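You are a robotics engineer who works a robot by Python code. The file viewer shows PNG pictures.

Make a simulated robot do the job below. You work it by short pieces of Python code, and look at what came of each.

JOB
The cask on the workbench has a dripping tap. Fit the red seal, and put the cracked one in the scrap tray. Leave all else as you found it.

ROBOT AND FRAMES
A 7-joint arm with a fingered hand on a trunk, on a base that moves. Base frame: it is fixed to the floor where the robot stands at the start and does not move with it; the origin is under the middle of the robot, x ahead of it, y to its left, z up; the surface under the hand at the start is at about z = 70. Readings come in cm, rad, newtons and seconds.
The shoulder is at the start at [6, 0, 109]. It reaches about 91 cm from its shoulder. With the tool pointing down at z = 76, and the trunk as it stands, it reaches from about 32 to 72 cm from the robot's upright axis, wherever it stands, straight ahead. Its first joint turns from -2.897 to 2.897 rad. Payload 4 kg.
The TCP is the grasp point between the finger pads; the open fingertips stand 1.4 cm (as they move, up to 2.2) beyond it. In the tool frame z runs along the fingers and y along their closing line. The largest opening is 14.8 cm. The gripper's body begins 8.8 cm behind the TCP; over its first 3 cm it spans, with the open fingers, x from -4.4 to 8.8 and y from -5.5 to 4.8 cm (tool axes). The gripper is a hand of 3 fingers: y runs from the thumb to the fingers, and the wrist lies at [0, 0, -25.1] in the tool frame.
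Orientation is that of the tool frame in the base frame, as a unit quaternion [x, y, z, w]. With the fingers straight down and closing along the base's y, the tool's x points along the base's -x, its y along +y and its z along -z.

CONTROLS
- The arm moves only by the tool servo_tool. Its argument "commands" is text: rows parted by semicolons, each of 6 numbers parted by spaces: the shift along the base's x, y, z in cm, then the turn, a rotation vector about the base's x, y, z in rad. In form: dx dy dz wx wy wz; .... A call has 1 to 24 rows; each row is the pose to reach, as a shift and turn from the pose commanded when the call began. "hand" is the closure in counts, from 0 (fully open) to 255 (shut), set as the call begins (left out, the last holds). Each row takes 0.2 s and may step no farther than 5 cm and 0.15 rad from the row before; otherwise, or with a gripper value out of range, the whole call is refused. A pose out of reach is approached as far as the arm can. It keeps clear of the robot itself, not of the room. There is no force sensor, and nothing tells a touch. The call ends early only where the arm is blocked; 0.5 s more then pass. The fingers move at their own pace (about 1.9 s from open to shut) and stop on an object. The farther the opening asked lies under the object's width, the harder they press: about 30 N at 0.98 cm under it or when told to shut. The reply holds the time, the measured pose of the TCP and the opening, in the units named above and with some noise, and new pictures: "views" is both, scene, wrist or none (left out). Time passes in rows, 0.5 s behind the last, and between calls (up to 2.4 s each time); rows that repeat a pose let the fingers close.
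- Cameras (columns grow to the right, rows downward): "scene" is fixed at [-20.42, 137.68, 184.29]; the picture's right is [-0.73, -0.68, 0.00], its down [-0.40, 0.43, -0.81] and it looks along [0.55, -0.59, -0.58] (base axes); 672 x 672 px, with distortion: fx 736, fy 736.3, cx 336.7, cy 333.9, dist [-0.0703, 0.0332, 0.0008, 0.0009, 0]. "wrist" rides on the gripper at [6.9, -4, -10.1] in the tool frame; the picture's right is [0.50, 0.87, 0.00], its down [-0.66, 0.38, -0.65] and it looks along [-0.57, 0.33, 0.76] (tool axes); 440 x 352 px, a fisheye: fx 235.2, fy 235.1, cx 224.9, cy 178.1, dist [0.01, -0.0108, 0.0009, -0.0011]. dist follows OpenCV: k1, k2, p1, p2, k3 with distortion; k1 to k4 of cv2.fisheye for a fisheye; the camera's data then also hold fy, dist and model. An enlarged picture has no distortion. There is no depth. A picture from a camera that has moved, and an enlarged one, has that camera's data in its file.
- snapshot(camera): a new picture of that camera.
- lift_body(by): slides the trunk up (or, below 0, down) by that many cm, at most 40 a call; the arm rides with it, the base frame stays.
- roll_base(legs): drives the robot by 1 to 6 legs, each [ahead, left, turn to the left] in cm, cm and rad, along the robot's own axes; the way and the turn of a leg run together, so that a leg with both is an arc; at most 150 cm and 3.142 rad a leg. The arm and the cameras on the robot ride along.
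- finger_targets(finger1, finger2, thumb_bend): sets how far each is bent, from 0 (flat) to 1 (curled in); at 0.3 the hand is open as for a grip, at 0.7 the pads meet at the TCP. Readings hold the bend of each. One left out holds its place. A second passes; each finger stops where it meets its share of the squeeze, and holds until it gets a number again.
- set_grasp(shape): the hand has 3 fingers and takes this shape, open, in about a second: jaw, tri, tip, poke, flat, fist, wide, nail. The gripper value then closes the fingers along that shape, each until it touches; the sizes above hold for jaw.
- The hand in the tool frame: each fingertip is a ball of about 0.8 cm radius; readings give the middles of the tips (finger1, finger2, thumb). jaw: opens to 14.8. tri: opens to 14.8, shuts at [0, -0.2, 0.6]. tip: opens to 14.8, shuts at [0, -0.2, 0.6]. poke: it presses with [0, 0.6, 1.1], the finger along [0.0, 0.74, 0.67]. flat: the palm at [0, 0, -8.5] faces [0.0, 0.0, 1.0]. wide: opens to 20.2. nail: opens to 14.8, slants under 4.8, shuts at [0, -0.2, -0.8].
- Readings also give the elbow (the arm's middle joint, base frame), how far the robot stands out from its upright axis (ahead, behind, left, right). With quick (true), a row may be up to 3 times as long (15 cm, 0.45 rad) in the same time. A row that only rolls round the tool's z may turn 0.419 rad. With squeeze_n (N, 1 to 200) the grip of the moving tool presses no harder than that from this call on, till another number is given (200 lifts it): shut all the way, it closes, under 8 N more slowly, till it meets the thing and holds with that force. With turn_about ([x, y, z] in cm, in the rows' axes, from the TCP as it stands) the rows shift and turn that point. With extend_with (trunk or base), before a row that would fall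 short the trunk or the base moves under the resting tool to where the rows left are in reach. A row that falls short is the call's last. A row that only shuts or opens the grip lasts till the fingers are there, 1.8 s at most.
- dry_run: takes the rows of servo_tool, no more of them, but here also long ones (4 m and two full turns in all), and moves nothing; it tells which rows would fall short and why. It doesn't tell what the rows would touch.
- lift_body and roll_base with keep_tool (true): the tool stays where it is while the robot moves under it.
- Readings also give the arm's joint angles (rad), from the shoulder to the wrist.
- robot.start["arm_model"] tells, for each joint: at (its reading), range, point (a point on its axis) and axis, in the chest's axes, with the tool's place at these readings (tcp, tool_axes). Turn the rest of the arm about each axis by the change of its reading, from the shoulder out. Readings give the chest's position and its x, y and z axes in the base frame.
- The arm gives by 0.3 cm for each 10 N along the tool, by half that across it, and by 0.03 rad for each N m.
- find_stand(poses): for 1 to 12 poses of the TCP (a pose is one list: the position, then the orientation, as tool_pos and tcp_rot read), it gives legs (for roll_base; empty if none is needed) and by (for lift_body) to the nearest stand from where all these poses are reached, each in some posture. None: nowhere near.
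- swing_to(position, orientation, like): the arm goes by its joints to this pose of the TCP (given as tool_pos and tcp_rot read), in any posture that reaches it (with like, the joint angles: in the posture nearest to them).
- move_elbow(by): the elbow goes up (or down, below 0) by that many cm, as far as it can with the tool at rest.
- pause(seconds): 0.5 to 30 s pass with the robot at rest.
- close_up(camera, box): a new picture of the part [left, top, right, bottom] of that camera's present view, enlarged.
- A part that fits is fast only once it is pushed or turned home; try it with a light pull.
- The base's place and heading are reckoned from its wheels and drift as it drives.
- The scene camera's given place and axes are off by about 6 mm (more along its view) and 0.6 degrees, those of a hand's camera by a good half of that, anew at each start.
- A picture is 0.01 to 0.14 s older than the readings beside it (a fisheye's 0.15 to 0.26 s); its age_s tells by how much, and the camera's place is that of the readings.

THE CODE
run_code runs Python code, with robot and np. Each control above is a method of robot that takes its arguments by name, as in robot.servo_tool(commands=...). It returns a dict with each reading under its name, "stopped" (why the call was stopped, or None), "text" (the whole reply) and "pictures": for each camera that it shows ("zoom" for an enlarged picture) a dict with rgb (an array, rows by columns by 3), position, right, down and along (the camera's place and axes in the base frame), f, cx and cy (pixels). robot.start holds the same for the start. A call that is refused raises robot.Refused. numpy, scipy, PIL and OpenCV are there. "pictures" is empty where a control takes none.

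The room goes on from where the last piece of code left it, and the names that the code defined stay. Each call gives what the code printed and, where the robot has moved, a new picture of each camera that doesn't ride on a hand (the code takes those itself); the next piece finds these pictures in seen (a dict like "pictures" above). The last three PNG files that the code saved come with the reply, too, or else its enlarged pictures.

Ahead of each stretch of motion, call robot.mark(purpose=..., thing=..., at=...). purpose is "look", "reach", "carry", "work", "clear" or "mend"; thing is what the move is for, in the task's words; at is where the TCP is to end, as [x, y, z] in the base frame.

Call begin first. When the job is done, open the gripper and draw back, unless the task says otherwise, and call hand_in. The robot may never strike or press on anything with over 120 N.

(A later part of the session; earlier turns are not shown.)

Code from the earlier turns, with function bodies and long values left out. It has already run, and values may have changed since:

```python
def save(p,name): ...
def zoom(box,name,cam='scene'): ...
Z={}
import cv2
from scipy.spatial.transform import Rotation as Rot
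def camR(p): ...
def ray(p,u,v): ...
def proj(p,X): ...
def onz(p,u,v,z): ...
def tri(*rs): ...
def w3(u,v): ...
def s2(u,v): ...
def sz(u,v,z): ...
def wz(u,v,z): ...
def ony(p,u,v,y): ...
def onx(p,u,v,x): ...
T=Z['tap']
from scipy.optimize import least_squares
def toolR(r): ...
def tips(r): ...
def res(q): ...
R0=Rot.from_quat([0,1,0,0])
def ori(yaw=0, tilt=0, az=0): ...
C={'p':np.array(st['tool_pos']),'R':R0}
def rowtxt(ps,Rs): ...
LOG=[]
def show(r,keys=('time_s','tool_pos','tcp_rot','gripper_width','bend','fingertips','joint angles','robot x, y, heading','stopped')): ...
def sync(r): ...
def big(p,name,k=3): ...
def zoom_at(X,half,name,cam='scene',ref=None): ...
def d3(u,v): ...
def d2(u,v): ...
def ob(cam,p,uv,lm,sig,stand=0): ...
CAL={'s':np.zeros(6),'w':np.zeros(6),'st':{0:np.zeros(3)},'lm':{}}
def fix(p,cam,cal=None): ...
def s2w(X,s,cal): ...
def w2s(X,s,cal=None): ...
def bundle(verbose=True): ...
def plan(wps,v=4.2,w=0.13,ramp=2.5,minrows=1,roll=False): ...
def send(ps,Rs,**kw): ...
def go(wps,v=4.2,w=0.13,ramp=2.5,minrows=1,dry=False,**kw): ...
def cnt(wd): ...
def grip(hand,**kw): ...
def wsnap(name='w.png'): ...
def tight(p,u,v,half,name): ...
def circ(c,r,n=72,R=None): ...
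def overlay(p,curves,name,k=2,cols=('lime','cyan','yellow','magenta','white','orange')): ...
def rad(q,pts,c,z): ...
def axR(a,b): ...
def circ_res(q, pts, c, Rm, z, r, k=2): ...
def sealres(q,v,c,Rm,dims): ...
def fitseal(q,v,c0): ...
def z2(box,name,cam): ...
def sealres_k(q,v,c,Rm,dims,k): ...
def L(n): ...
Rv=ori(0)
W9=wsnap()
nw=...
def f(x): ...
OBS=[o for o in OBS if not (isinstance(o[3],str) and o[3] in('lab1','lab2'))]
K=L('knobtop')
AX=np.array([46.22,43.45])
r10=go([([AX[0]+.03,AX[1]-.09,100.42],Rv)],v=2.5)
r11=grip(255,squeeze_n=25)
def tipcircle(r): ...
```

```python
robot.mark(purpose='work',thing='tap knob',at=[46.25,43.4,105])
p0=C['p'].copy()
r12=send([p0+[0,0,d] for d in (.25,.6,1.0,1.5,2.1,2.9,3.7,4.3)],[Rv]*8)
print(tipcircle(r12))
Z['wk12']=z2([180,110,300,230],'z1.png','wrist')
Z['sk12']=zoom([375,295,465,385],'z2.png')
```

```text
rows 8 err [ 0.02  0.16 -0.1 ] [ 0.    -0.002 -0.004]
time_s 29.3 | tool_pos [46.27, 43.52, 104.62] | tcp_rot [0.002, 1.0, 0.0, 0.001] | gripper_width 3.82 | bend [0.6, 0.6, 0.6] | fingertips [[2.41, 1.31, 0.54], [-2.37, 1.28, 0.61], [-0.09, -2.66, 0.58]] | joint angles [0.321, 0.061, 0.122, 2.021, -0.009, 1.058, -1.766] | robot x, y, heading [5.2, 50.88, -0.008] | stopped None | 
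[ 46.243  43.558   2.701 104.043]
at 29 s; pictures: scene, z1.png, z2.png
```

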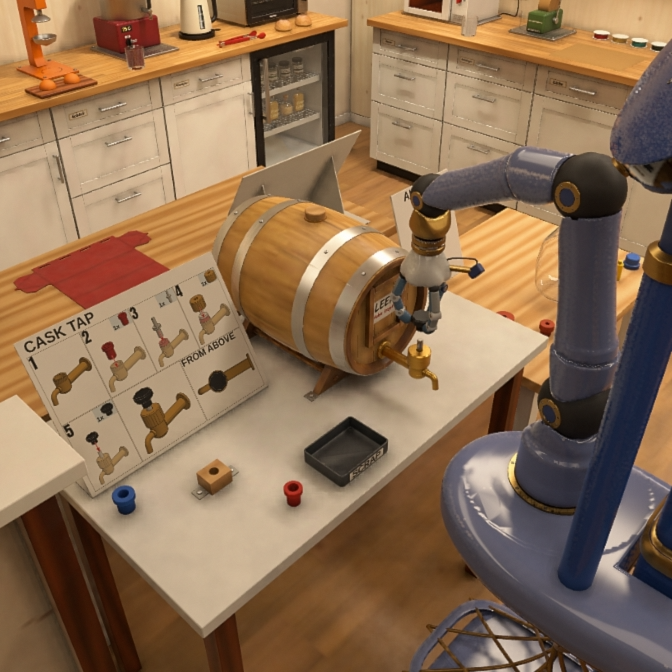

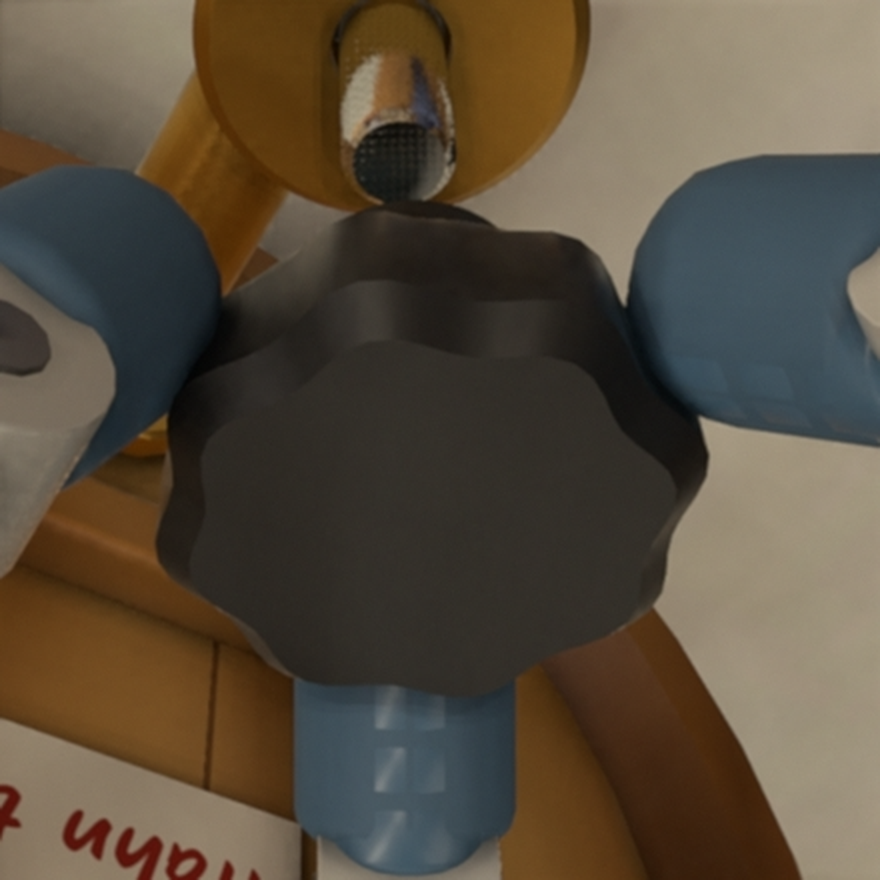

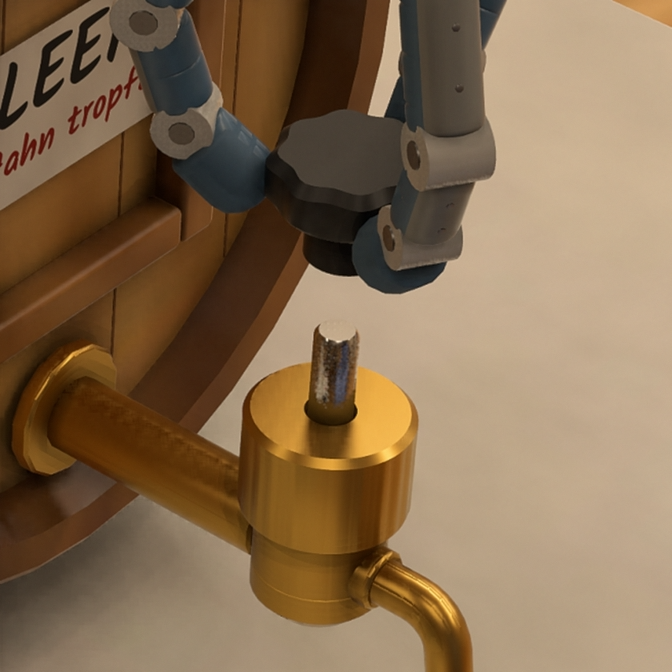

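```python
Z['spin12']=Z['sk12']
robot.mark(purpose='carry',thing='tap knob',at=[44,21.5,87.8])
r13=go([([45.2,36,104.6],Rv),([44.1,24,98],Rv),([44,21.5,91],Rv),([44,21.5,87.68],Rv)],v=3.8,ramp=3.5)
Z['wk13']=z2([180,110,300,230],'z1.png','wrist')
Z['sk13']=zoom_at(s2w([44,21.5,87],2,CAL),36,'z2.png')
```

```text
rows 12 err [-0.03 -0.07 -0.06] [ 0.002  0.    -0.004]
time_s 32.1 | tool_pos [43.97, 21.43, 87.62] | tcp_rot [0.002, 1.0, 0.001, 0.0] | gripper_width 3.78 | bend [0.6, 0.6, 0.6] | fingertips [[2.3, 1.36, 0.53], [-2.37, 1.28, 0.61], [-0.09, -2.66, 0.58]] | joint angles [0.677, 0.557, -0.059, 1.913, 0.052, 0.674, -2.34] | robot x, y, heading [5.2, 50.88, -0.008] | stopped None |
at 32 s; pictures: scene, z1.png, z2.png
```

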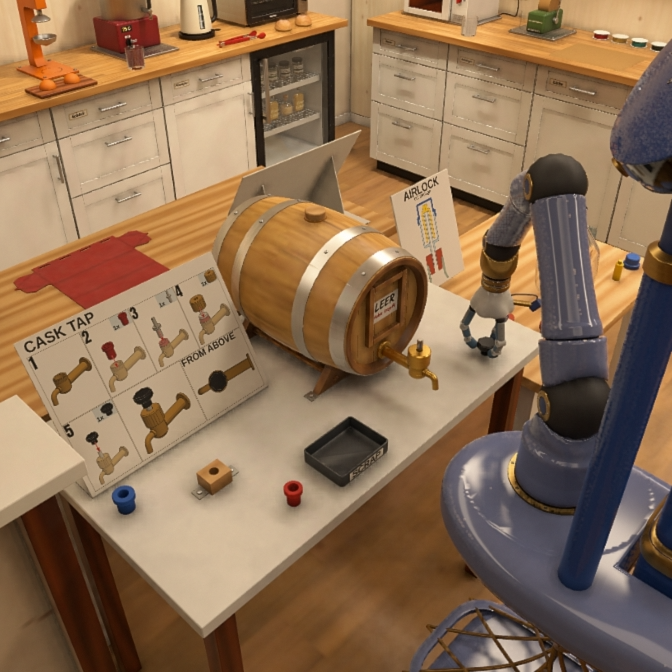

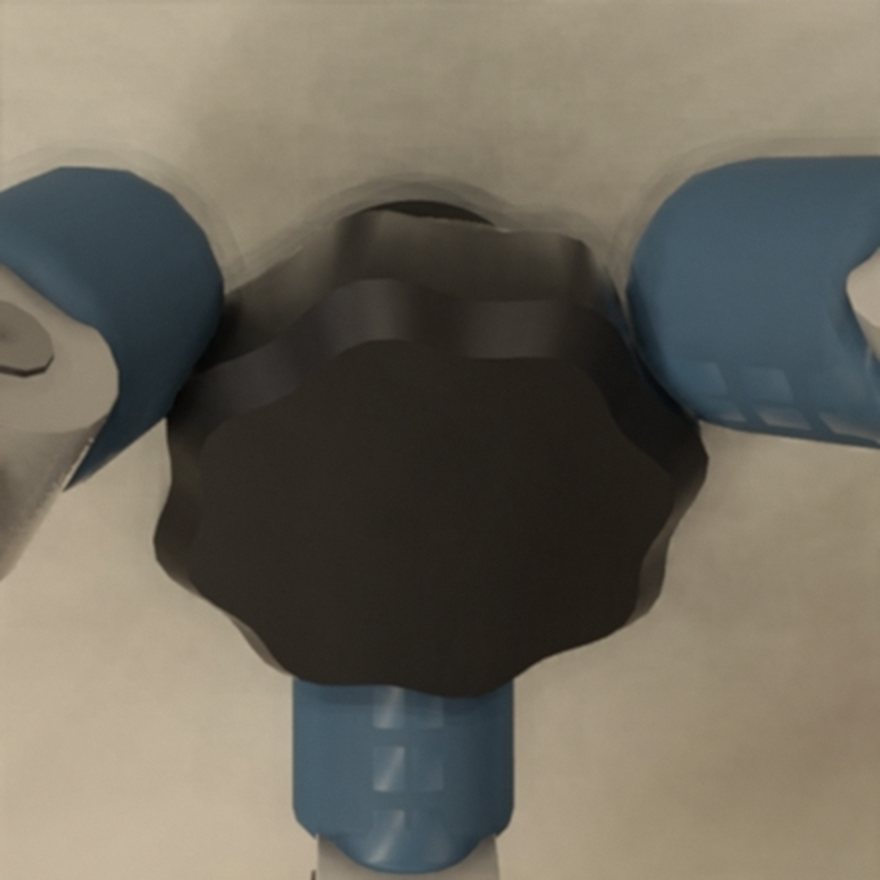

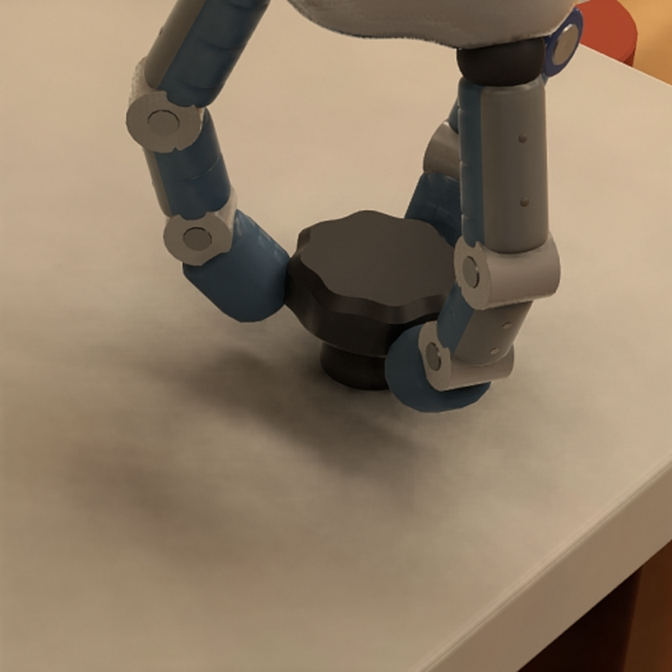

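```python
robot.mark(purpose='clear',thing='tap knob',at=[44,22,93])
r14=grip(cnt(6.6))
Z['wk14']=z2([180,110,300,230],'z1.png','wrist')
Z['sk14']=zoom_at(s2w([44,21.5,87],2,CAL),36,'z2.png')
def knuckle(z,r,uv):
    o,d=ray(fix(z,'s'),*uv); o2=w2s(o,2); d=w2s(o+d,2)-o2; o=o2
    e=np.array([np.cos(np.pi/6),np.sin(np.pi/6),0]); n=np.array([-e[1],e[0],0]); p=np.array(r['tool_pos'])
    t=((p+n*.98-o)@n)/(d@n); X=o+t*d-p; return X@e,X[2]
print('open 7.1',knuckle(Z['sk10'],r10,(108,148)),knuckle(Z['sk10'],r10,(126,257)),'grip',knuckle(Z['sk11'],r11,(131,83)))
pts=[(361,98),(420,120),(452,180),(458,240),(440,340),(415,410),(305,570),(250,610),(185,627),(125,605),(92,545),(85,480),(100,390),(135,310),(190,222),(250,155),(305,115)]
qf=fix(Z['face'],'s'); yc=CAL['lm']['knobtop'][1]
s=least_squares(lambda x:[np.hypot(*(onx(qf,u,v,x[0])[1:]-[yc,x[1]]))-x[2] for u,v in pts],[52,101,12]); print(s.x, w2s([s.x[0],yc,s.x[1]],2))
qw=fix(W9,'w'); pw=[(400,354),(280,378),(190,440),(130,550),(122,680),(160,790),(700,478),(790,560),(855,680),(868,790),(840,880),(780,965)]
s=least_squares(lambda x:[np.hypot(*(onx(qw,*d3(u,v),x[0])[1:]-[x[1],x[2]]))-x[3] for u,v in pw]+[(x[3]-12.7)*2],[54,43.4,101,12.7]); print(s.x,s.fun)
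```

```text
rows 1 err [-0.03 -0.07 -0.01] [ 0.    -0.002 -0.004]
time_s 33.5 | tool_pos [43.97, 21.43, 87.67] | tcp_rot [0.002, 1.0, 0.0, 0.001] | gripper_width 6.65 | bend [0.52, 0.52, 0.52] | fingertips [[3.53, 2.05, 0.56], [-3.55, 2.15, 0.57], [-0.02, -4.11, 0.65]] | joint angles [0.675, 0.555, -0.059, 1.915, 0.052, 0.674, -2.339] | robot x, y, heading [5.2, 50.88, -0.008] | stopped None | 
open 7.1 (np.float64(6.288370120879441), np.float64(4.232767416358627)) (np.float64(5.6766749017647555), np.float64(0.9341722085019342)) grip (np.float64(5.469816603587278), np.float64(3.8027788829349305))
[ 54.134 100.416  12.712] [ 54.387  43.361 100.416]
[ 54.659  43.266 100.476  12.69 ] [ 0.195  0.049 -0.021 -0.058  0.014 -0.023 -0.537  0.205  0.271  0.089 -0.169 -0.054 -0.019]
at 34 s; pictures: scene, z1.png, z2.png
```

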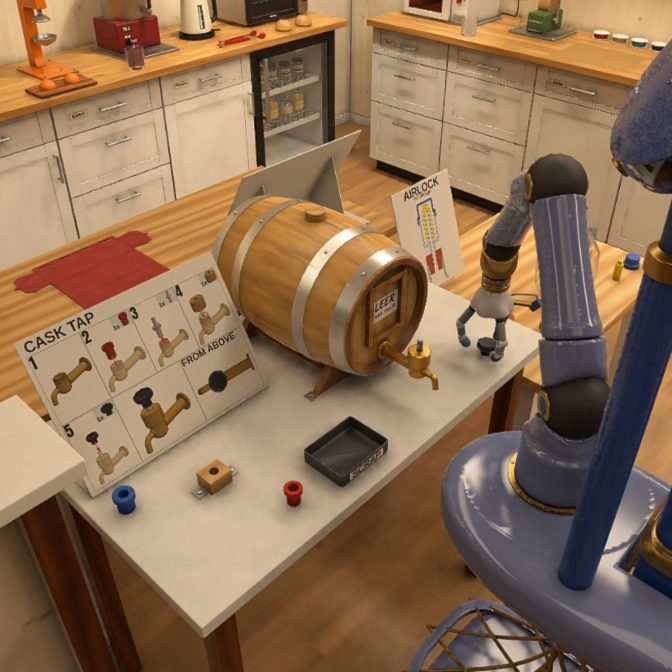

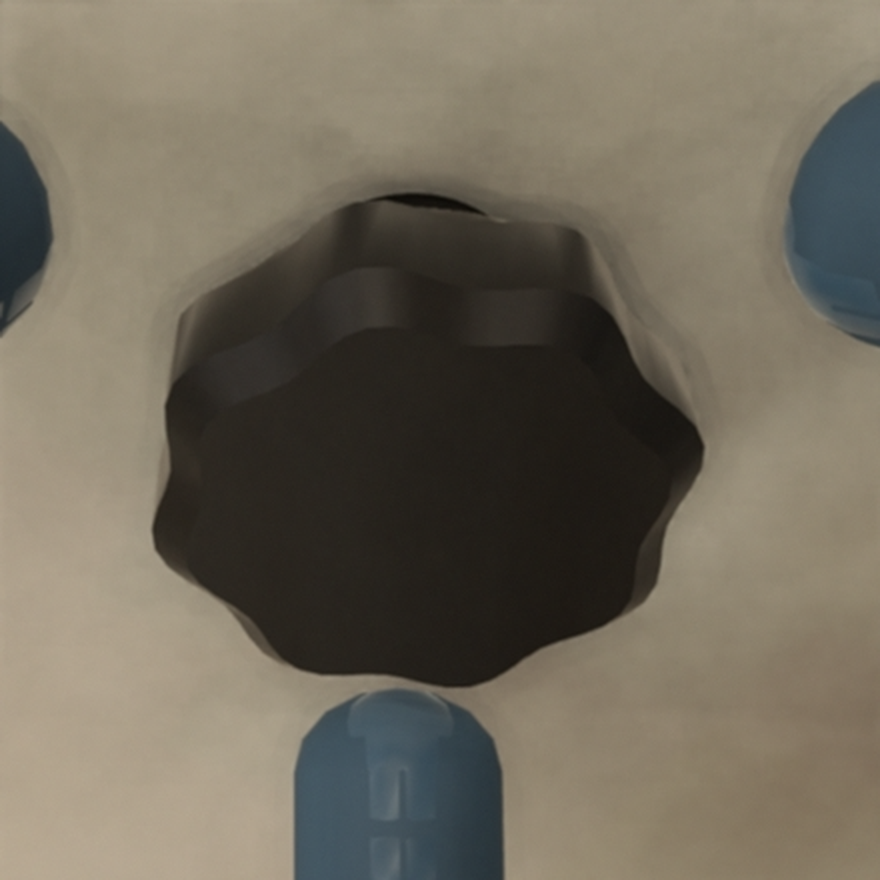

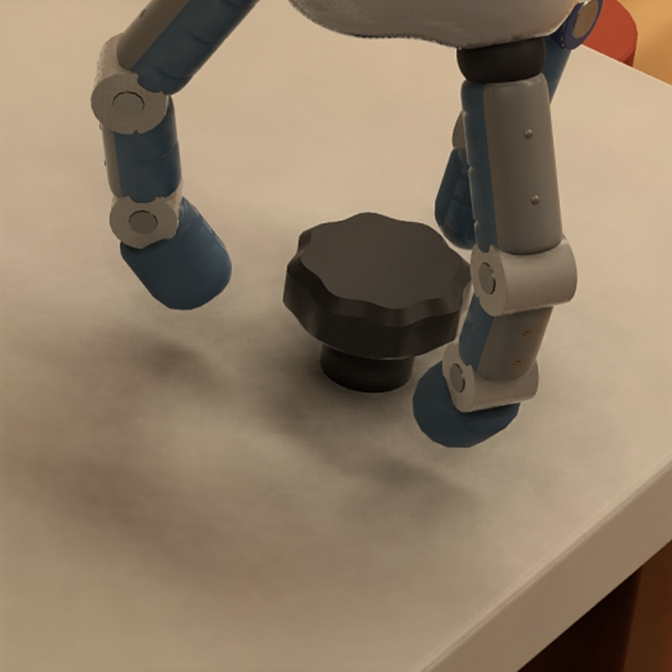

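```python
knobspot=np.array(r14['tool_pos'])
AX=np.array([46.24,43.42])
robot.mark(purpose='reach',thing='tap nut',at=[46.24,43.42,96.1])
wps=[([44,21.7,92],ori(-8)),([44.6,30,101],ori(-65)),([46,41.5,103],ori(-125)),([*AX,101.5],ori(-140))]
try:
    r15=go(wps,v=4.0,w=0.26)
except robot.Refused as e:
    print('refused',e); r15=go(wps,v=4.0,w=0.145)
W15=wsnap()
Z['wn15']=z2([175,90,295,210],'z1.png','wrist')
Z['sn15']=zoom([365,285,477,397],'z2.png')
```

```text
refused row 3 steps farther than a row can; nothing moved
rows 19 err [-0.19  0.06 -0.03] [-0.004  0.001 -0.   ]
time_s 37.6 | tool_pos [46.05, 43.48, 101.47] | tcp_rot [0.94, 0.342, -0.001, 0.002] | gripper_width 6.66 | bend [0.52, 0.52, 0.52] | fingertips [[3.65, 2.08, 0.65], [-3.55, 2.15, 0.57], [-0.02, -4.11, 0.65]] | joint angles [0.009, 0.101, -0.201, 2.086, 0.019, 0.958, 0.648] | robot x, y, heading [5.2, 50.88, -0.008] | stopped None |
at 38 s; pictures: scene, w.png, z1.png, z2.png
```

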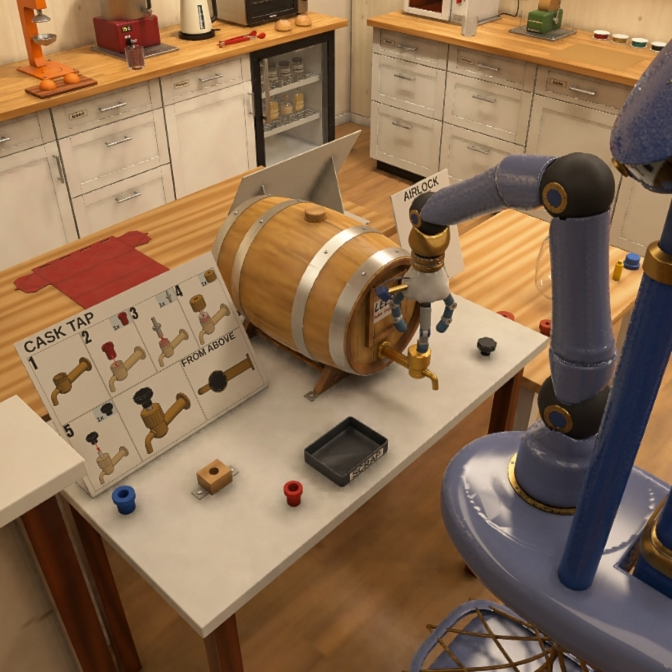

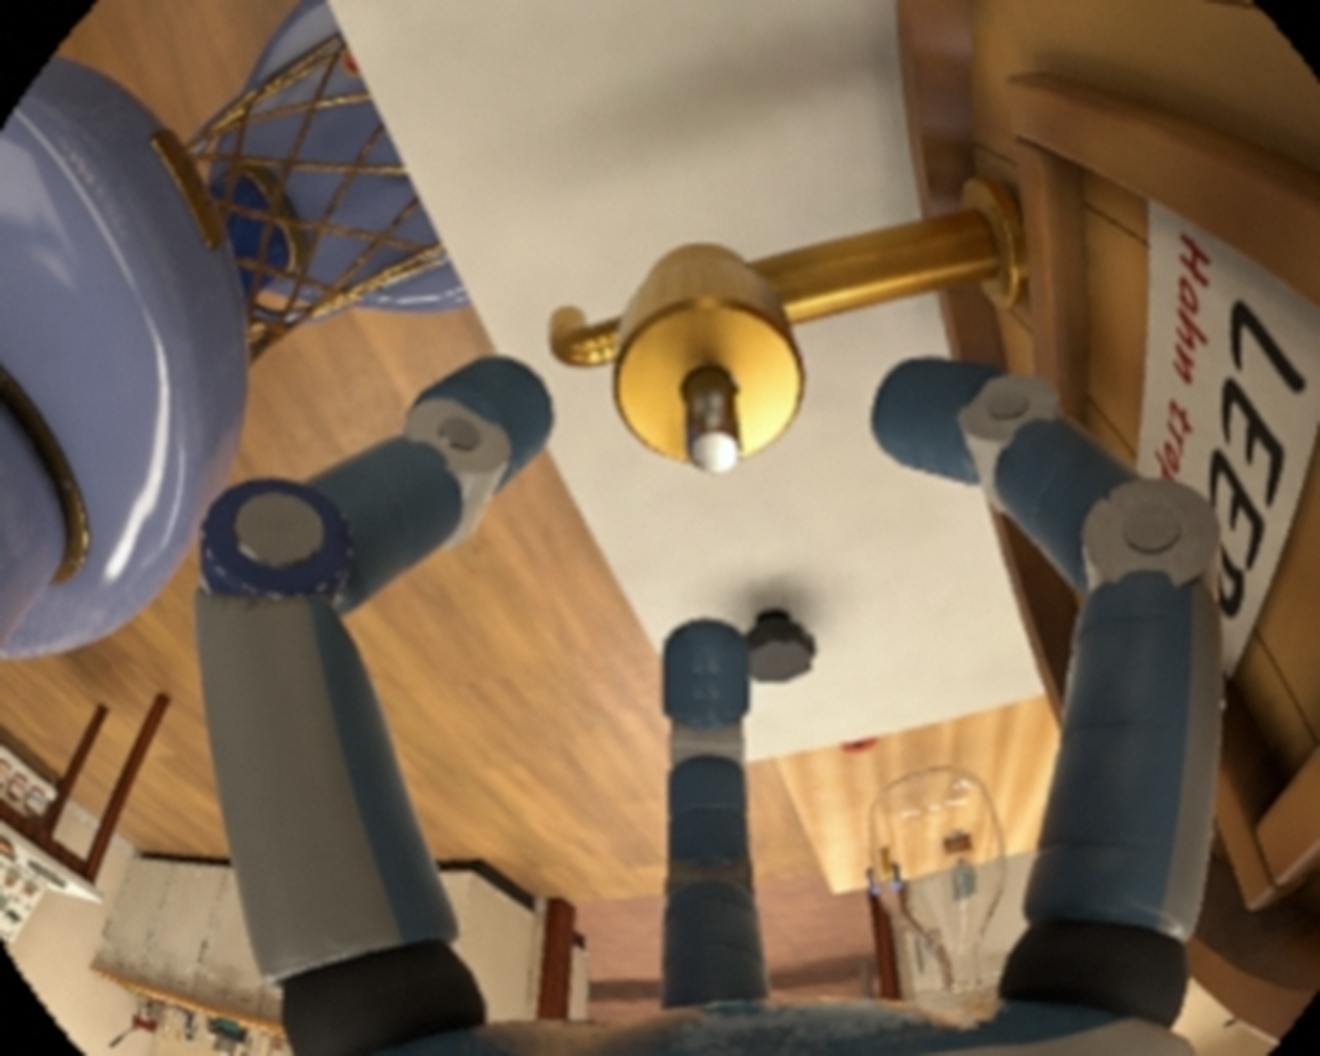

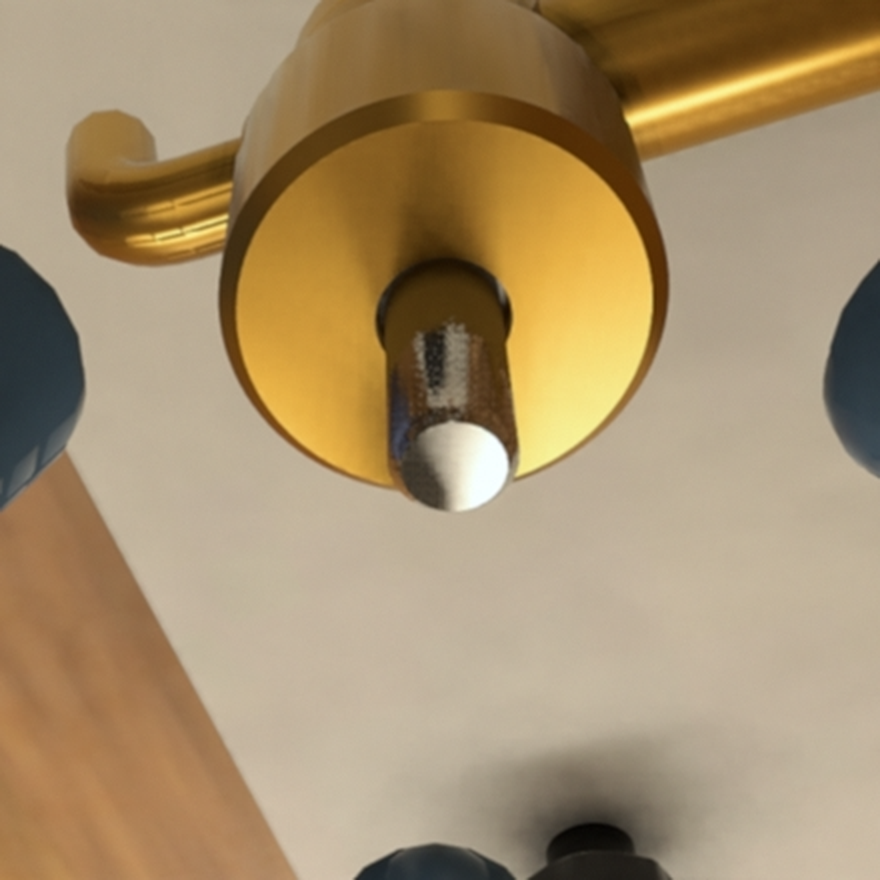

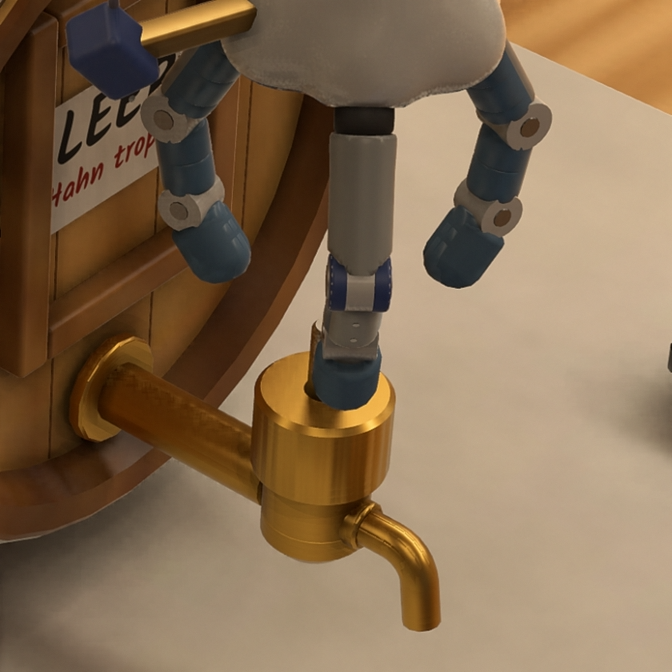

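```python
ob('w',Z['wn15'],d2(458,467),'spintop',1.5,2);ob('w',Z['wk12'],d2(400,162),'spintop',1.5,2);ob('s',Z['sk12'],(338,331),'spintop',2)
OBS=[o for o in OBS if not (isinstance(o[3],str) and o[3]=='nuttop')]
ob('w',Z['wn15'],d2(445,317),'nuttop',1.5,2);ob('s',Z['sk12'],(330,412),'nuttop',2)
ob('w',Z['wn15'],d2(110,145),'spout',3,2)
bundle(False); print(CAL['w'],CAL['st'][2],CAL['zt'])
for n in ('knobtop','nuttop','spintop','hole','red8'): print(n,L(n))
n15=dict(top=[(238,300),(275,205),(350,141),(440,121),(540,145),(615,205),(653,300),(625,395),(270,400),(340,463)],ch=[(219,300),(250,195),(330,120),(440,90),(560,120),(635,190),(669,290)])
n10=dict(top=[(188,215),(225,120),(305,55),(405,35),(505,58),(580,120),(617,205)],ch=[(168,205),(200,110),(290,30),(405,2),(520,30),(600,105),(633,200)])
I=np.eye(3)
def f(x):
    c=x[:3]; out=[]
    for z,n in ((Z['wk9'],nw),(Z['wn15'],n15),(Z['wk10'],n10)):
        qq=fix(z,'w'); out+=[circ_res(qq,n['top'],c,I,0,x[3]),circ_res(qq,n['ch'],c,I,-(x[4]-x[3]),x[4])]
    return np.concatenate(out)
s=least_squares(f,[46.2,43.4,96.8,2.1,2.3]); print('nut',s.x,np.abs(s.fun).max())
```

```text
[-0.696 -0.488  0.064 -0.005 -0.002  0.001] [-0.344 -0.256  0.012] 84.75878612259585
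knobtop [ 46.248  43.541 100.777]
nuttop [46.165 43.693 96.75 ]
spintop [46.178 43.668 99.364]
hole [58.007 86.654 87.824]
red8 [44.594 80.138 88.46 ]
nut [46.235 43.578 96.732  2.049  2.254] 14.584414041389602
at 38 s; pictures: none, as the robot has not moved
```

```python
r16=go([([46.33,43.52,96.0],ori(-140))],v=2.5)
Z['wn16']=z2([175,110,295,230],'z1.png','wrist')
r17=grip(255,squeeze_n=40)
print(tipcircle(r17))
Z['sn17']=zoom([365,305,477,417],'z2.png')
Z['wn17']=z2([175,110,295,230],'z3.png','wrist')
```

```text
rows 4 err [-0.11  0.02 -0.09] [-0.003  0.001  0.004]
time_s 38.8 | tool_pos [46.22, 43.54, 95.91] | tcp_rot [0.939, 0.344, -0.001, 0.001] | gripper_width 6.66 | bend [0.52, 0.52, 0.52] | fingertips [[3.65, 2.08, 0.65], [-3.55, 2.15, 0.57], [-0.02, -4.11, 0.65]] | joint angles [0.016, 0.202, -0.195, 2.159, 0.051, 0.785, 0.62] | robot x, y, heading [5.2, 50.88, -0.008] | stopped None | 
rows 1 err [-0.15  0.05 -0.11] [-0.003  0.001  0.004]
time_s 40.3 | tool_pos [46.18, 43.57, 95.89] | tcp_rot [0.939, 0.344, -0.001, 0.001] | gripper_width 3.86 | bend [0.59, 0.59, 0.6] | fingertips [[2.47, 1.45, 0.46], [-2.47, 1.34, 0.57], [0.02, -2.5, 0.57]] | joint angles [0.016, 0.201, -0.195, 2.161, 0.051, 0.785, 0.62] | robot x, y, heading [5.2, 50.88, -0.008] | stopped None | 
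[46.349 43.409  2.731 95.357]
at 40 s; pictures: scene, z1.png, z2.png, z3.png
```

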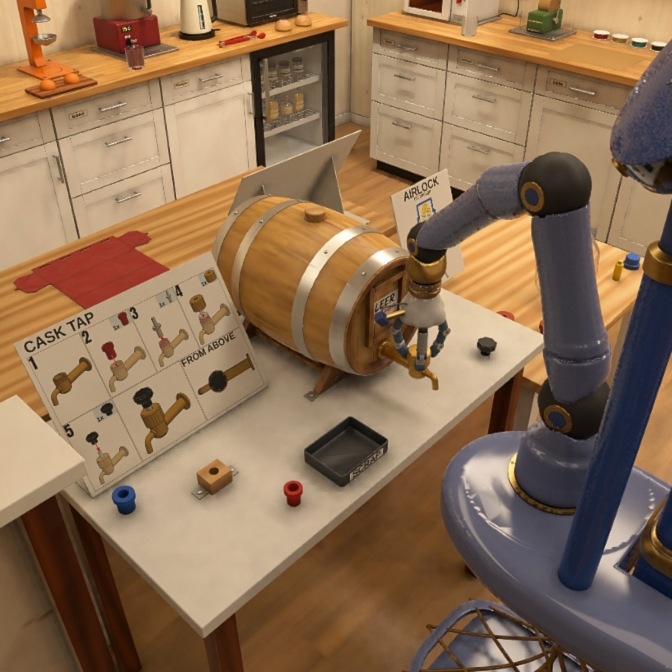

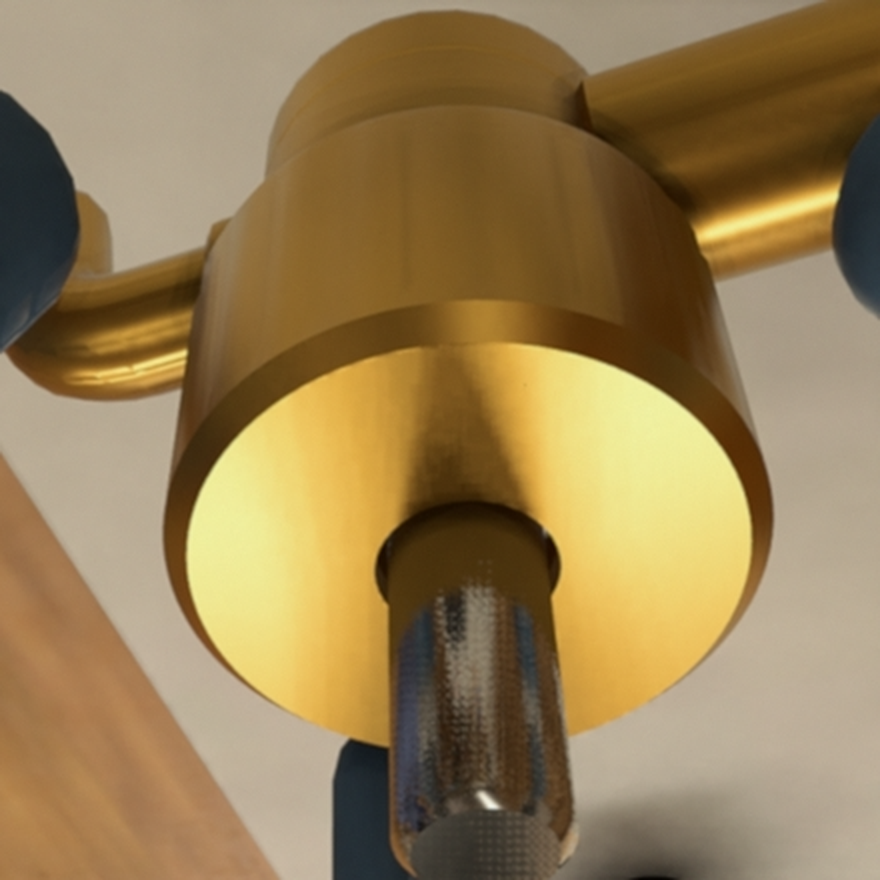

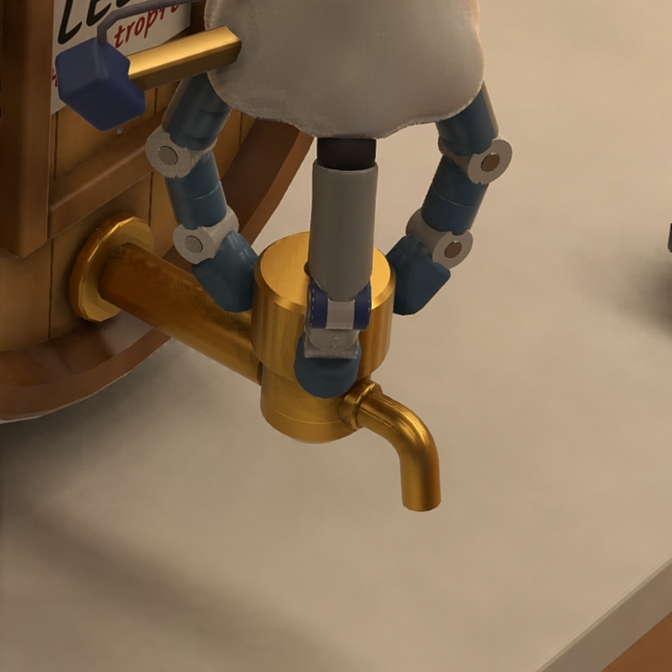

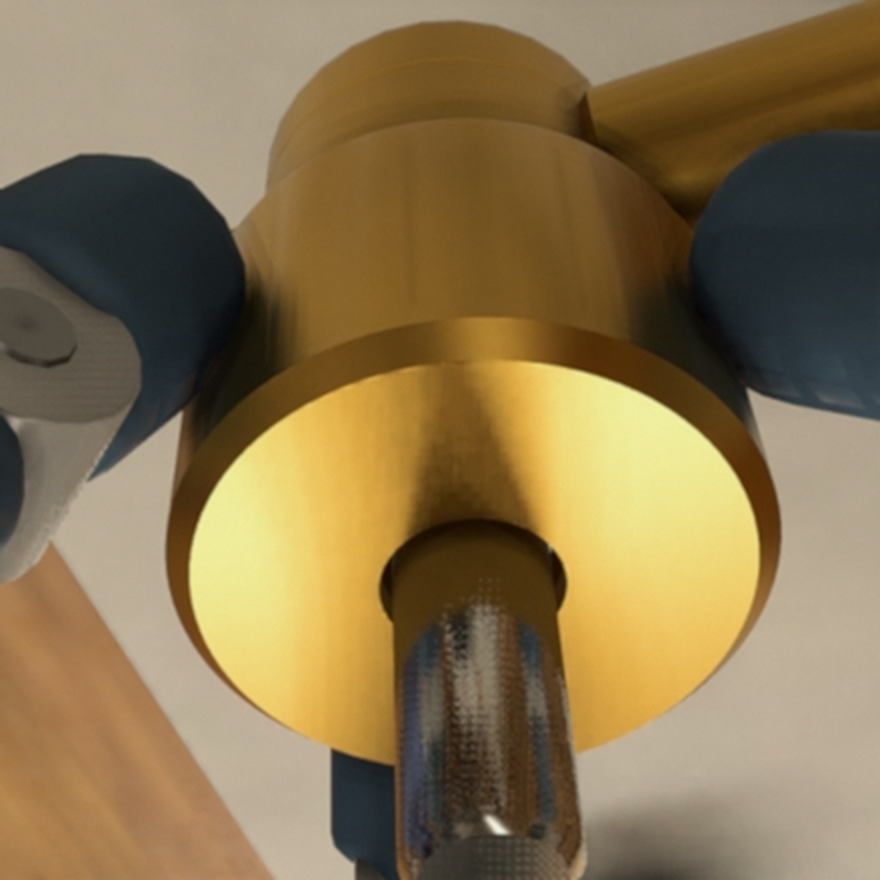

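```python
n17=dict(top=[(189,580),(225,475),(330,388),(470,360),(600,382),(715,465),(759,570),(735,660),(225,675),(300,735)],ch=[(166,550),(215,430),(330,345),(470,317),(610,342),(720,415),(781,530)])
def fitnut(z,n,c0,rt=2.07,rc=2.27):
    qq=fix(z,'w')
    s=least_squares(lambda x:np.r_[circ_res(qq,n['top'],x,I,0,rt),circ_res(qq,n['ch'],x,I,-(rc-rt),rc)],c0); return s.x,np.abs(s.fun).max()
print(fitnut(Z['wn17'],n17,[46.2,43.5,96.7]))
print(fitnut(Z['wn15'],n15,[46.2,43.5,96.7]),fitnut(Z['wk10'],n10,[46.2,43.5,96.7]),fitnut(Z['wk9'],nw,[46.2,43.5,96.7]))
```

```text
(array([46.145, 43.609, 97.037]), np.float64(10.777694229133308))
(array([46.127, 43.632, 96.697]), np.float64(4.741830820168461)) (array([46.398, 43.612, 96.601]), np.float64(3.4826510528712946)) (array([46.268, 43.466, 96.783]), np.float64(3.4940122894377255))
at 40 s; pictures: none, as the robot has not moved
```

```python
def twist(y1,dp,wmax=0.28,**kw):
    y0=np.degrees((C['R']*R0.inv()).as_rotvec()[2]); p0=C['p'].copy()
    for w in (wmax,0.148):
        tot=abs(np.radians(y1-y0)); n=int(np.ceil(tot/w)); ramp=3 if w>.15 else 1.5
        while True:
            k=np.arange(n)+.5; wt=np.minimum(1,np.minimum(k,n-k)/ramp+.2)
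            if tot/wt.sum()*wt.max()<=w: break
            n+=1
        fr=np.cumsum(wt)/wt.sum()
        ps=[p0+np.array(dp)*a for a in fr]; Rs=[ori(y0+(y1-y0)*a) for a in fr]
        rv=[np.r_[p-p0,0,0,np.radians(y1-y0)*a] for p,a in zip(ps,fr)]
        try:
            r=None
            for i in range(0,n,24):
                base=rv[i-1] if i else np.zeros(6)
                r=robot.servo_tool(commands='; '.join(' '.join('%.4f'%x for x in (q-base)) for q in rv[i:i+24]),**kw); kw.pop('hand',None); LOG.append(r)
                j=min(i+24,n)-1; C['p'],C['R']=ps[j],Rs[j]
                if r['stopped']: print('STOPPED',r['text']); return r
            print('rows',n,'w',w,'err',np.array(r['tool_pos'])-C['p'],(Rot.from_quat(r['tcp_rot'])*C['R'].inv()).as_rotvec()); show(r); return r
        except robot.Refused as e: print('refused',e)
robot.mark(purpose='work',thing='tap nut',at=[46.24,43.45,96.1])
r18=twist(65,[-.08,-.08,.25])
print(tipcircle(r18))
Z['sn18']=zoom([365,305,477,417],'z2.png')
Z['wn18']=z2([175,110,295,230],'z3.png','wrist')
```

```text
rows 15 w 0.28 err [ 0.11 -0.01 -0.14] [-0.    -0.007 -0.001]
time_s 43.7 | tool_pos [46.36, 43.43, 96.11] | tcp_rot [-0.537, 0.844, -0.002, 0.003] | gripper_width 3.86 | bend [0.6, 0.6, 0.6] | fingertips [[2.42, 1.27, 0.42], [-2.47, 1.34, 0.57], [0.02, -2.5, 0.57]] | joint angles [0.457, 0.202, 0.281, 2.159, -0.08, 0.782, -2.833] | robot x, y, heading [5.2, 50.88, -0.008] | stopped None | 
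[46.211 43.546  2.689 95.59 ]
at 44 s; pictures: scene, z2.png, z3.png
```

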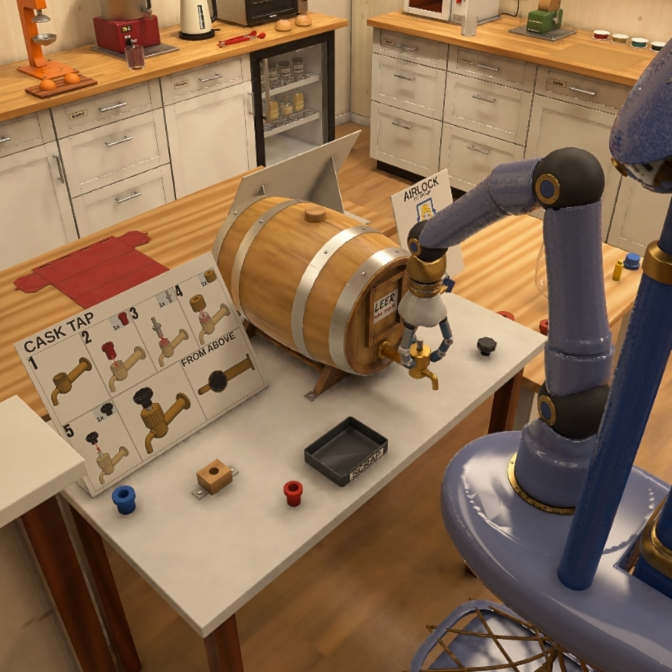

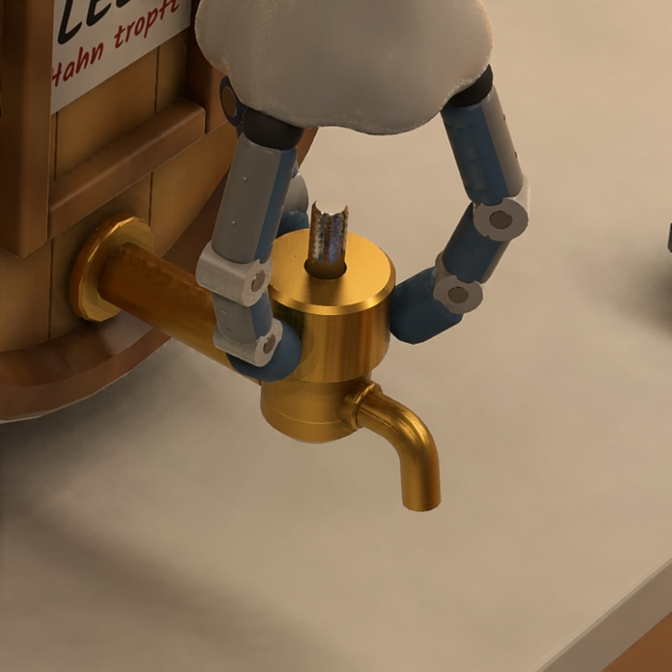

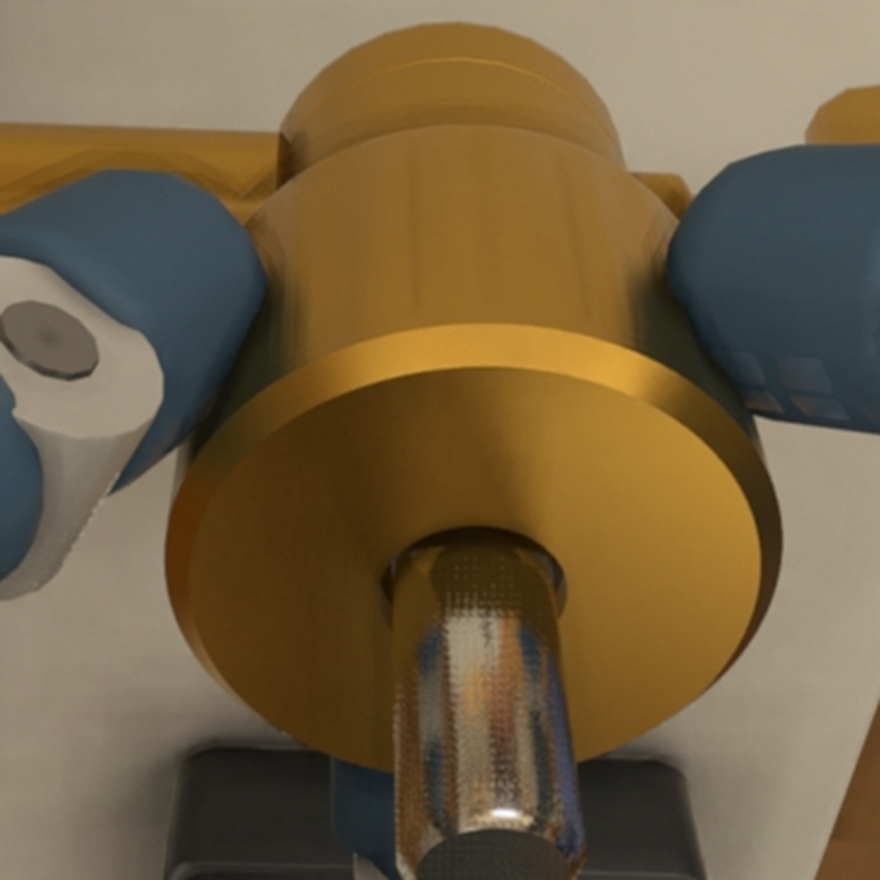

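```python
def vshift(a,b,box):
    x0,y0,x1,y1=box; A=a['rgb'][y0:y1,x0:x1].astype(np.float32).mean(2); best=[]
    gA=np.gradient(cv2.GaussianBlur(A,(0,0),1),axis=0)
    for dy in np.arange(-25,6,.25):
        M=np.float32([[1,0,0],[0,1,-dy]]); B=cv2.warpAffine(b['rgb'].astype(np.float32).mean(2),M,b['rgb'].shape[1::-1])[y0:y1,x0:x1]
        gB=np.gradient(cv2.GaussianBlur(B,(0,0),1),axis=0); best.append(((gA*gB).sum()/np.sqrt((gA**2).sum()*(gB**2).sum()),dy))
    return max(best)
print(vshift(T,Z['sn18'],(305,295,375,330)),vshift(T,Z['sn18'],(305,370,340,395)))
robot.mark(purpose='work',thing='tap nut',at=[46.24,43.45,96.5])
grip(cnt(6.2))
r19=twist(-140,[.08,.08,-.1],wmax=.38)
r20=grip(255,squeeze_n=30); print(tipcircle(r20))
r21=twist(65,[-.08,-.08,.6]); print(tipcircle(r21))
Z['sn21']=zoom([365,305,477,417],'z2.png')
Z['wn21']=z2([175,110,295,230],'z3.png','wrist')
print(vshift(T,Z['sn21'],(305,295,375,330)),vshift(T,Z['sn21'],(305,370,340,395)))
```

```text
(np.float32(0.69324), np.float64(-2.75)) (np.float32(0.9279935), np.float64(-2.75))
rows 1 err [-0.17  0.16 -0.07] [-0.002 -0.004 -0.001]
time_s 45.1 | tool_pos [46.08, 43.6, 96.18] | tcp_rot [-0.537, 0.844, -0.002, 0.001] | gripper_width 6.29 | bend [0.53, 0.53, 0.53] | fingertips [[3.34, 1.88, 0.63], [-3.42, 1.9, 0.62], [0.01, -4.04, 0.6]] | joint angles [0.457, 0.197, 0.281, 2.161, -0.079, 0.789, -2.834] | robot x, y, heading [5.19, 50.88, -0.008] | stopped None | 
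rows 12 w 0.38 err [-0.18  0.11  0.  ] [-0.003  0.003 -0.   ]
time_s 47.9 | tool_pos [46.15, 43.63, 96.15] | tcp_rot [0.94, 0.342, -0.002, 0.001] | gripper_width 6.29 | bend [0.53, 0.53, 0.53] | fingertips [[3.34, 1.88, 0.63], [-3.42, 1.9, 0.62], [0.01, -4.04, 0.6]] | joint angles [0.023, 0.201, -0.187, 2.155, 0.047, 0.791, 0.63] | robot x, y, heading [5.2, 50.88, -0.008] | stopped None | 
rows 1 err [-0.16  0.17 -0.21] [-0.004  0.005  0.004]
time_s 50.2 | tool_pos [46.17, 43.69, 95.94] | tcp_rot [0.939, 0.344, -0.003, 0.001] | gripper_width 4.04 | bend [0.6, 0.6, 0.59] | fingertips [[2.31, 1.28, 0.44], [-2.4, 1.39, 0.47], [-0.03, -2.5, 0.44]] | joint angles [0.023, 0.201, -0.185, 2.159, 0.044, 0.787, 0.628] | robot x, y, heading [5.2, 50.88, -0.008] | stopped None | 
[46.203 43.534  2.641 95.49 ]
rows 15 w 0.28 err [ 0.1  -0.07 -0.54] [-0.001  0.002  0.002]
time_s 53.6 | tool_pos [46.35, 43.37, 96.21] | tcp_rot [-0.538, 0.843, 0.0, -0.001] | gripper_width 3.96 | bend [0.6, 0.6, 0.59] | fingertips [[2.35, 1.3, 0.64], [-2.4, 1.39, 0.47], [-0.01, -2.59, 0.55]] | joint angles [0.445, 0.201, 0.269, 2.152, -0.077, 0.798, -2.84] | robot x, y, heading [5.2, 50.88, -0.008] | stopped None | 
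[46.284 43.453  2.685 95.657]
(np.float32(0.7038518), np.float64(-5.5)) (np.float32(0.9366301), np.float64(-5.5))
at 54 s; pictures: scene, z2.png, z3.png
```

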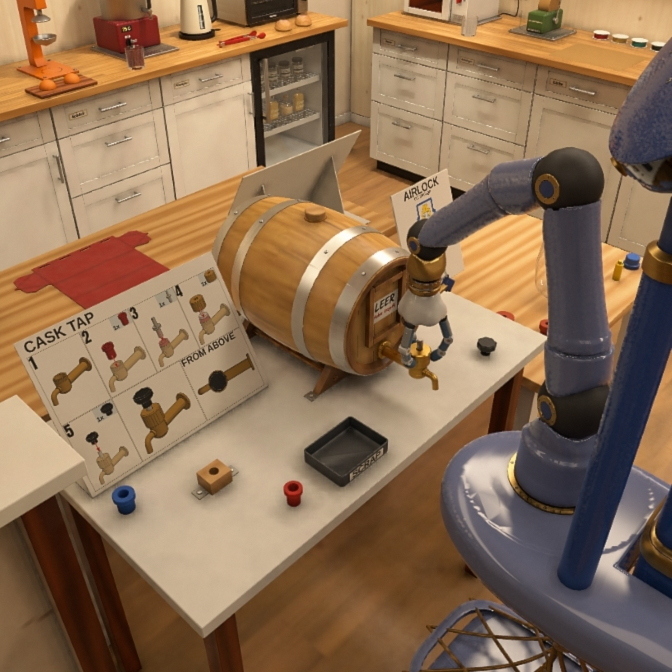

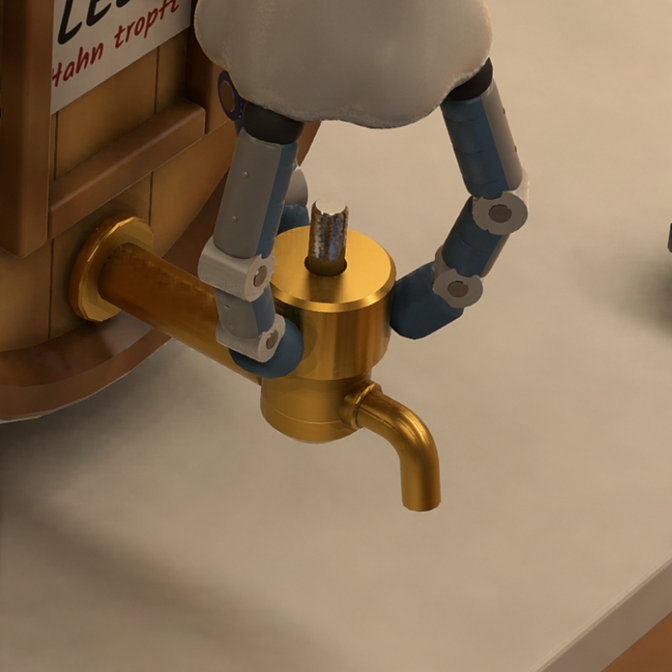

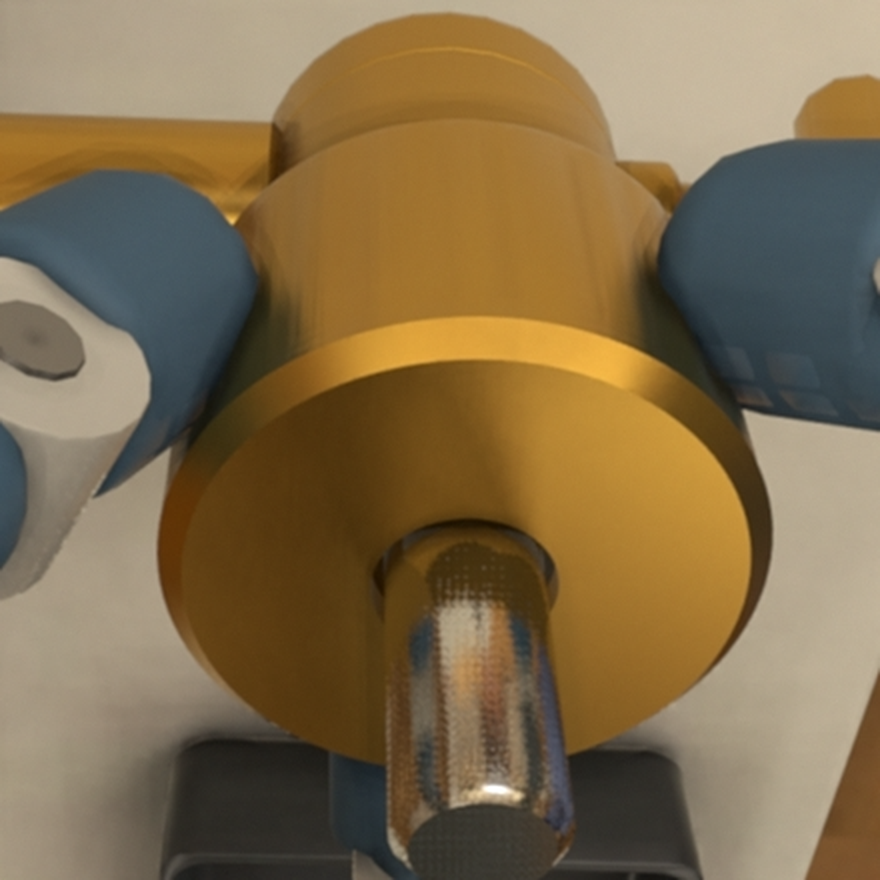

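```python
grip(cnt(6.0))
r22=twist(-140,[.06,.0,-.4],wmax=.38)
r23=grip(255,squeeze_n=30); print(tipcircle(r23))
r24=twist(65,[-.06,-.0,.5]); print(tipcircle(r24))
Z['sn24']=zoom([365,305,477,417],'z2.png')
Z['wn24']=z2([175,110,295,230],'z3.png','wrist')
print(vshift(T,Z['sn24'],(305,295,375,330)),vshift(T,Z['sn24'],(305,370,340,395)))
```

```text
rows 1 err [-0.05  0.01 -0.04] [-0.001  0.002 -0.003]
time_s 54.9 | tool_pos [46.2, 43.45, 96.71] | tcp_rot [-0.536, 0.844, 0.0, -0.001] | gripper_width 5.99 | bend [0.54, 0.54, 0.54] | fingertips [[3.31, 1.91, 0.59], [-3.25, 1.92, 0.6], [-0.07, -3.8, 0.6]] | joint angles [0.447, 0.19, 0.271, 2.149, -0.072, 0.812, -2.84] | robot x, y, heading [5.2, 50.88, -0.008] | stopped None | 
rows 12 w 0.38 err [-0.07 -0.02  0.02] [ 0.001  0.003 -0.002]
time_s 57.9 | tool_pos [46.24, 43.42, 96.37] | tcp_rot [0.94, 0.341, -0.001, -0.001] | gripper_width 6.0 | bend [0.54, 0.54, 0.54] | fingertips [[3.31, 1.91, 0.59], [-3.25, 1.92, 0.6], [-0.07, -3.8, 0.6]] | joint angles [0.035, 0.195, -0.182, 2.15, 0.047, 0.805, 0.625] | robot x, y, heading [5.2, 50.88, -0.008] | stopped None | 
rows 1 err [-0.14  0.12  0.04] [ 0.001  0.003 -0.002]
time_s 59.2 | tool_pos [46.17, 43.56, 96.39] | tcp_rot [0.94, 0.341, -0.001, -0.001] | gripper_width 4.17 | bend [0.59, 0.6, 0.59] | fingertips [[2.39, 1.4, 0.55], [-2.26, 1.3, 0.54], [0.03, -2.75, 0.47]] | joint angles [0.035, 0.197, -0.182, 2.15, 0.047, 0.803, 0.623] | robot x, y, heading [5.2, 50.87, -0.008] | stopped None | 
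[46.215 43.653  2.71  95.87 ]
rows 15 w 0.28 err [ 0.08  0.13 -0.32] [-0.003  0.001  0.002]
time_s 62.6 | tool_pos [46.33, 43.57, 96.53] | tcp_rot [-0.538, 0.843, -0.001, -0.001] | gripper_width 4.14 | bend [0.6, 0.6, 0.59] | fingertips [[2.39, 1.4, 0.55], [-2.26, 1.3, 0.54], [0.03, -2.75, 0.47]] | joint angles [0.442, 0.194, 0.265, 2.152, -0.072, 0.805, -2.845] | robot x, y, heading [5.2, 50.88, -0.006] | stopped None | 
[46.327 43.465  2.71  96.01 ]
(np.float32(0.6959191), np.float64(-8.25)) (np.float32(0.8291293), np.float64(-7.75))
at 63 s; pictures: scene, z2.png, z3.png
```

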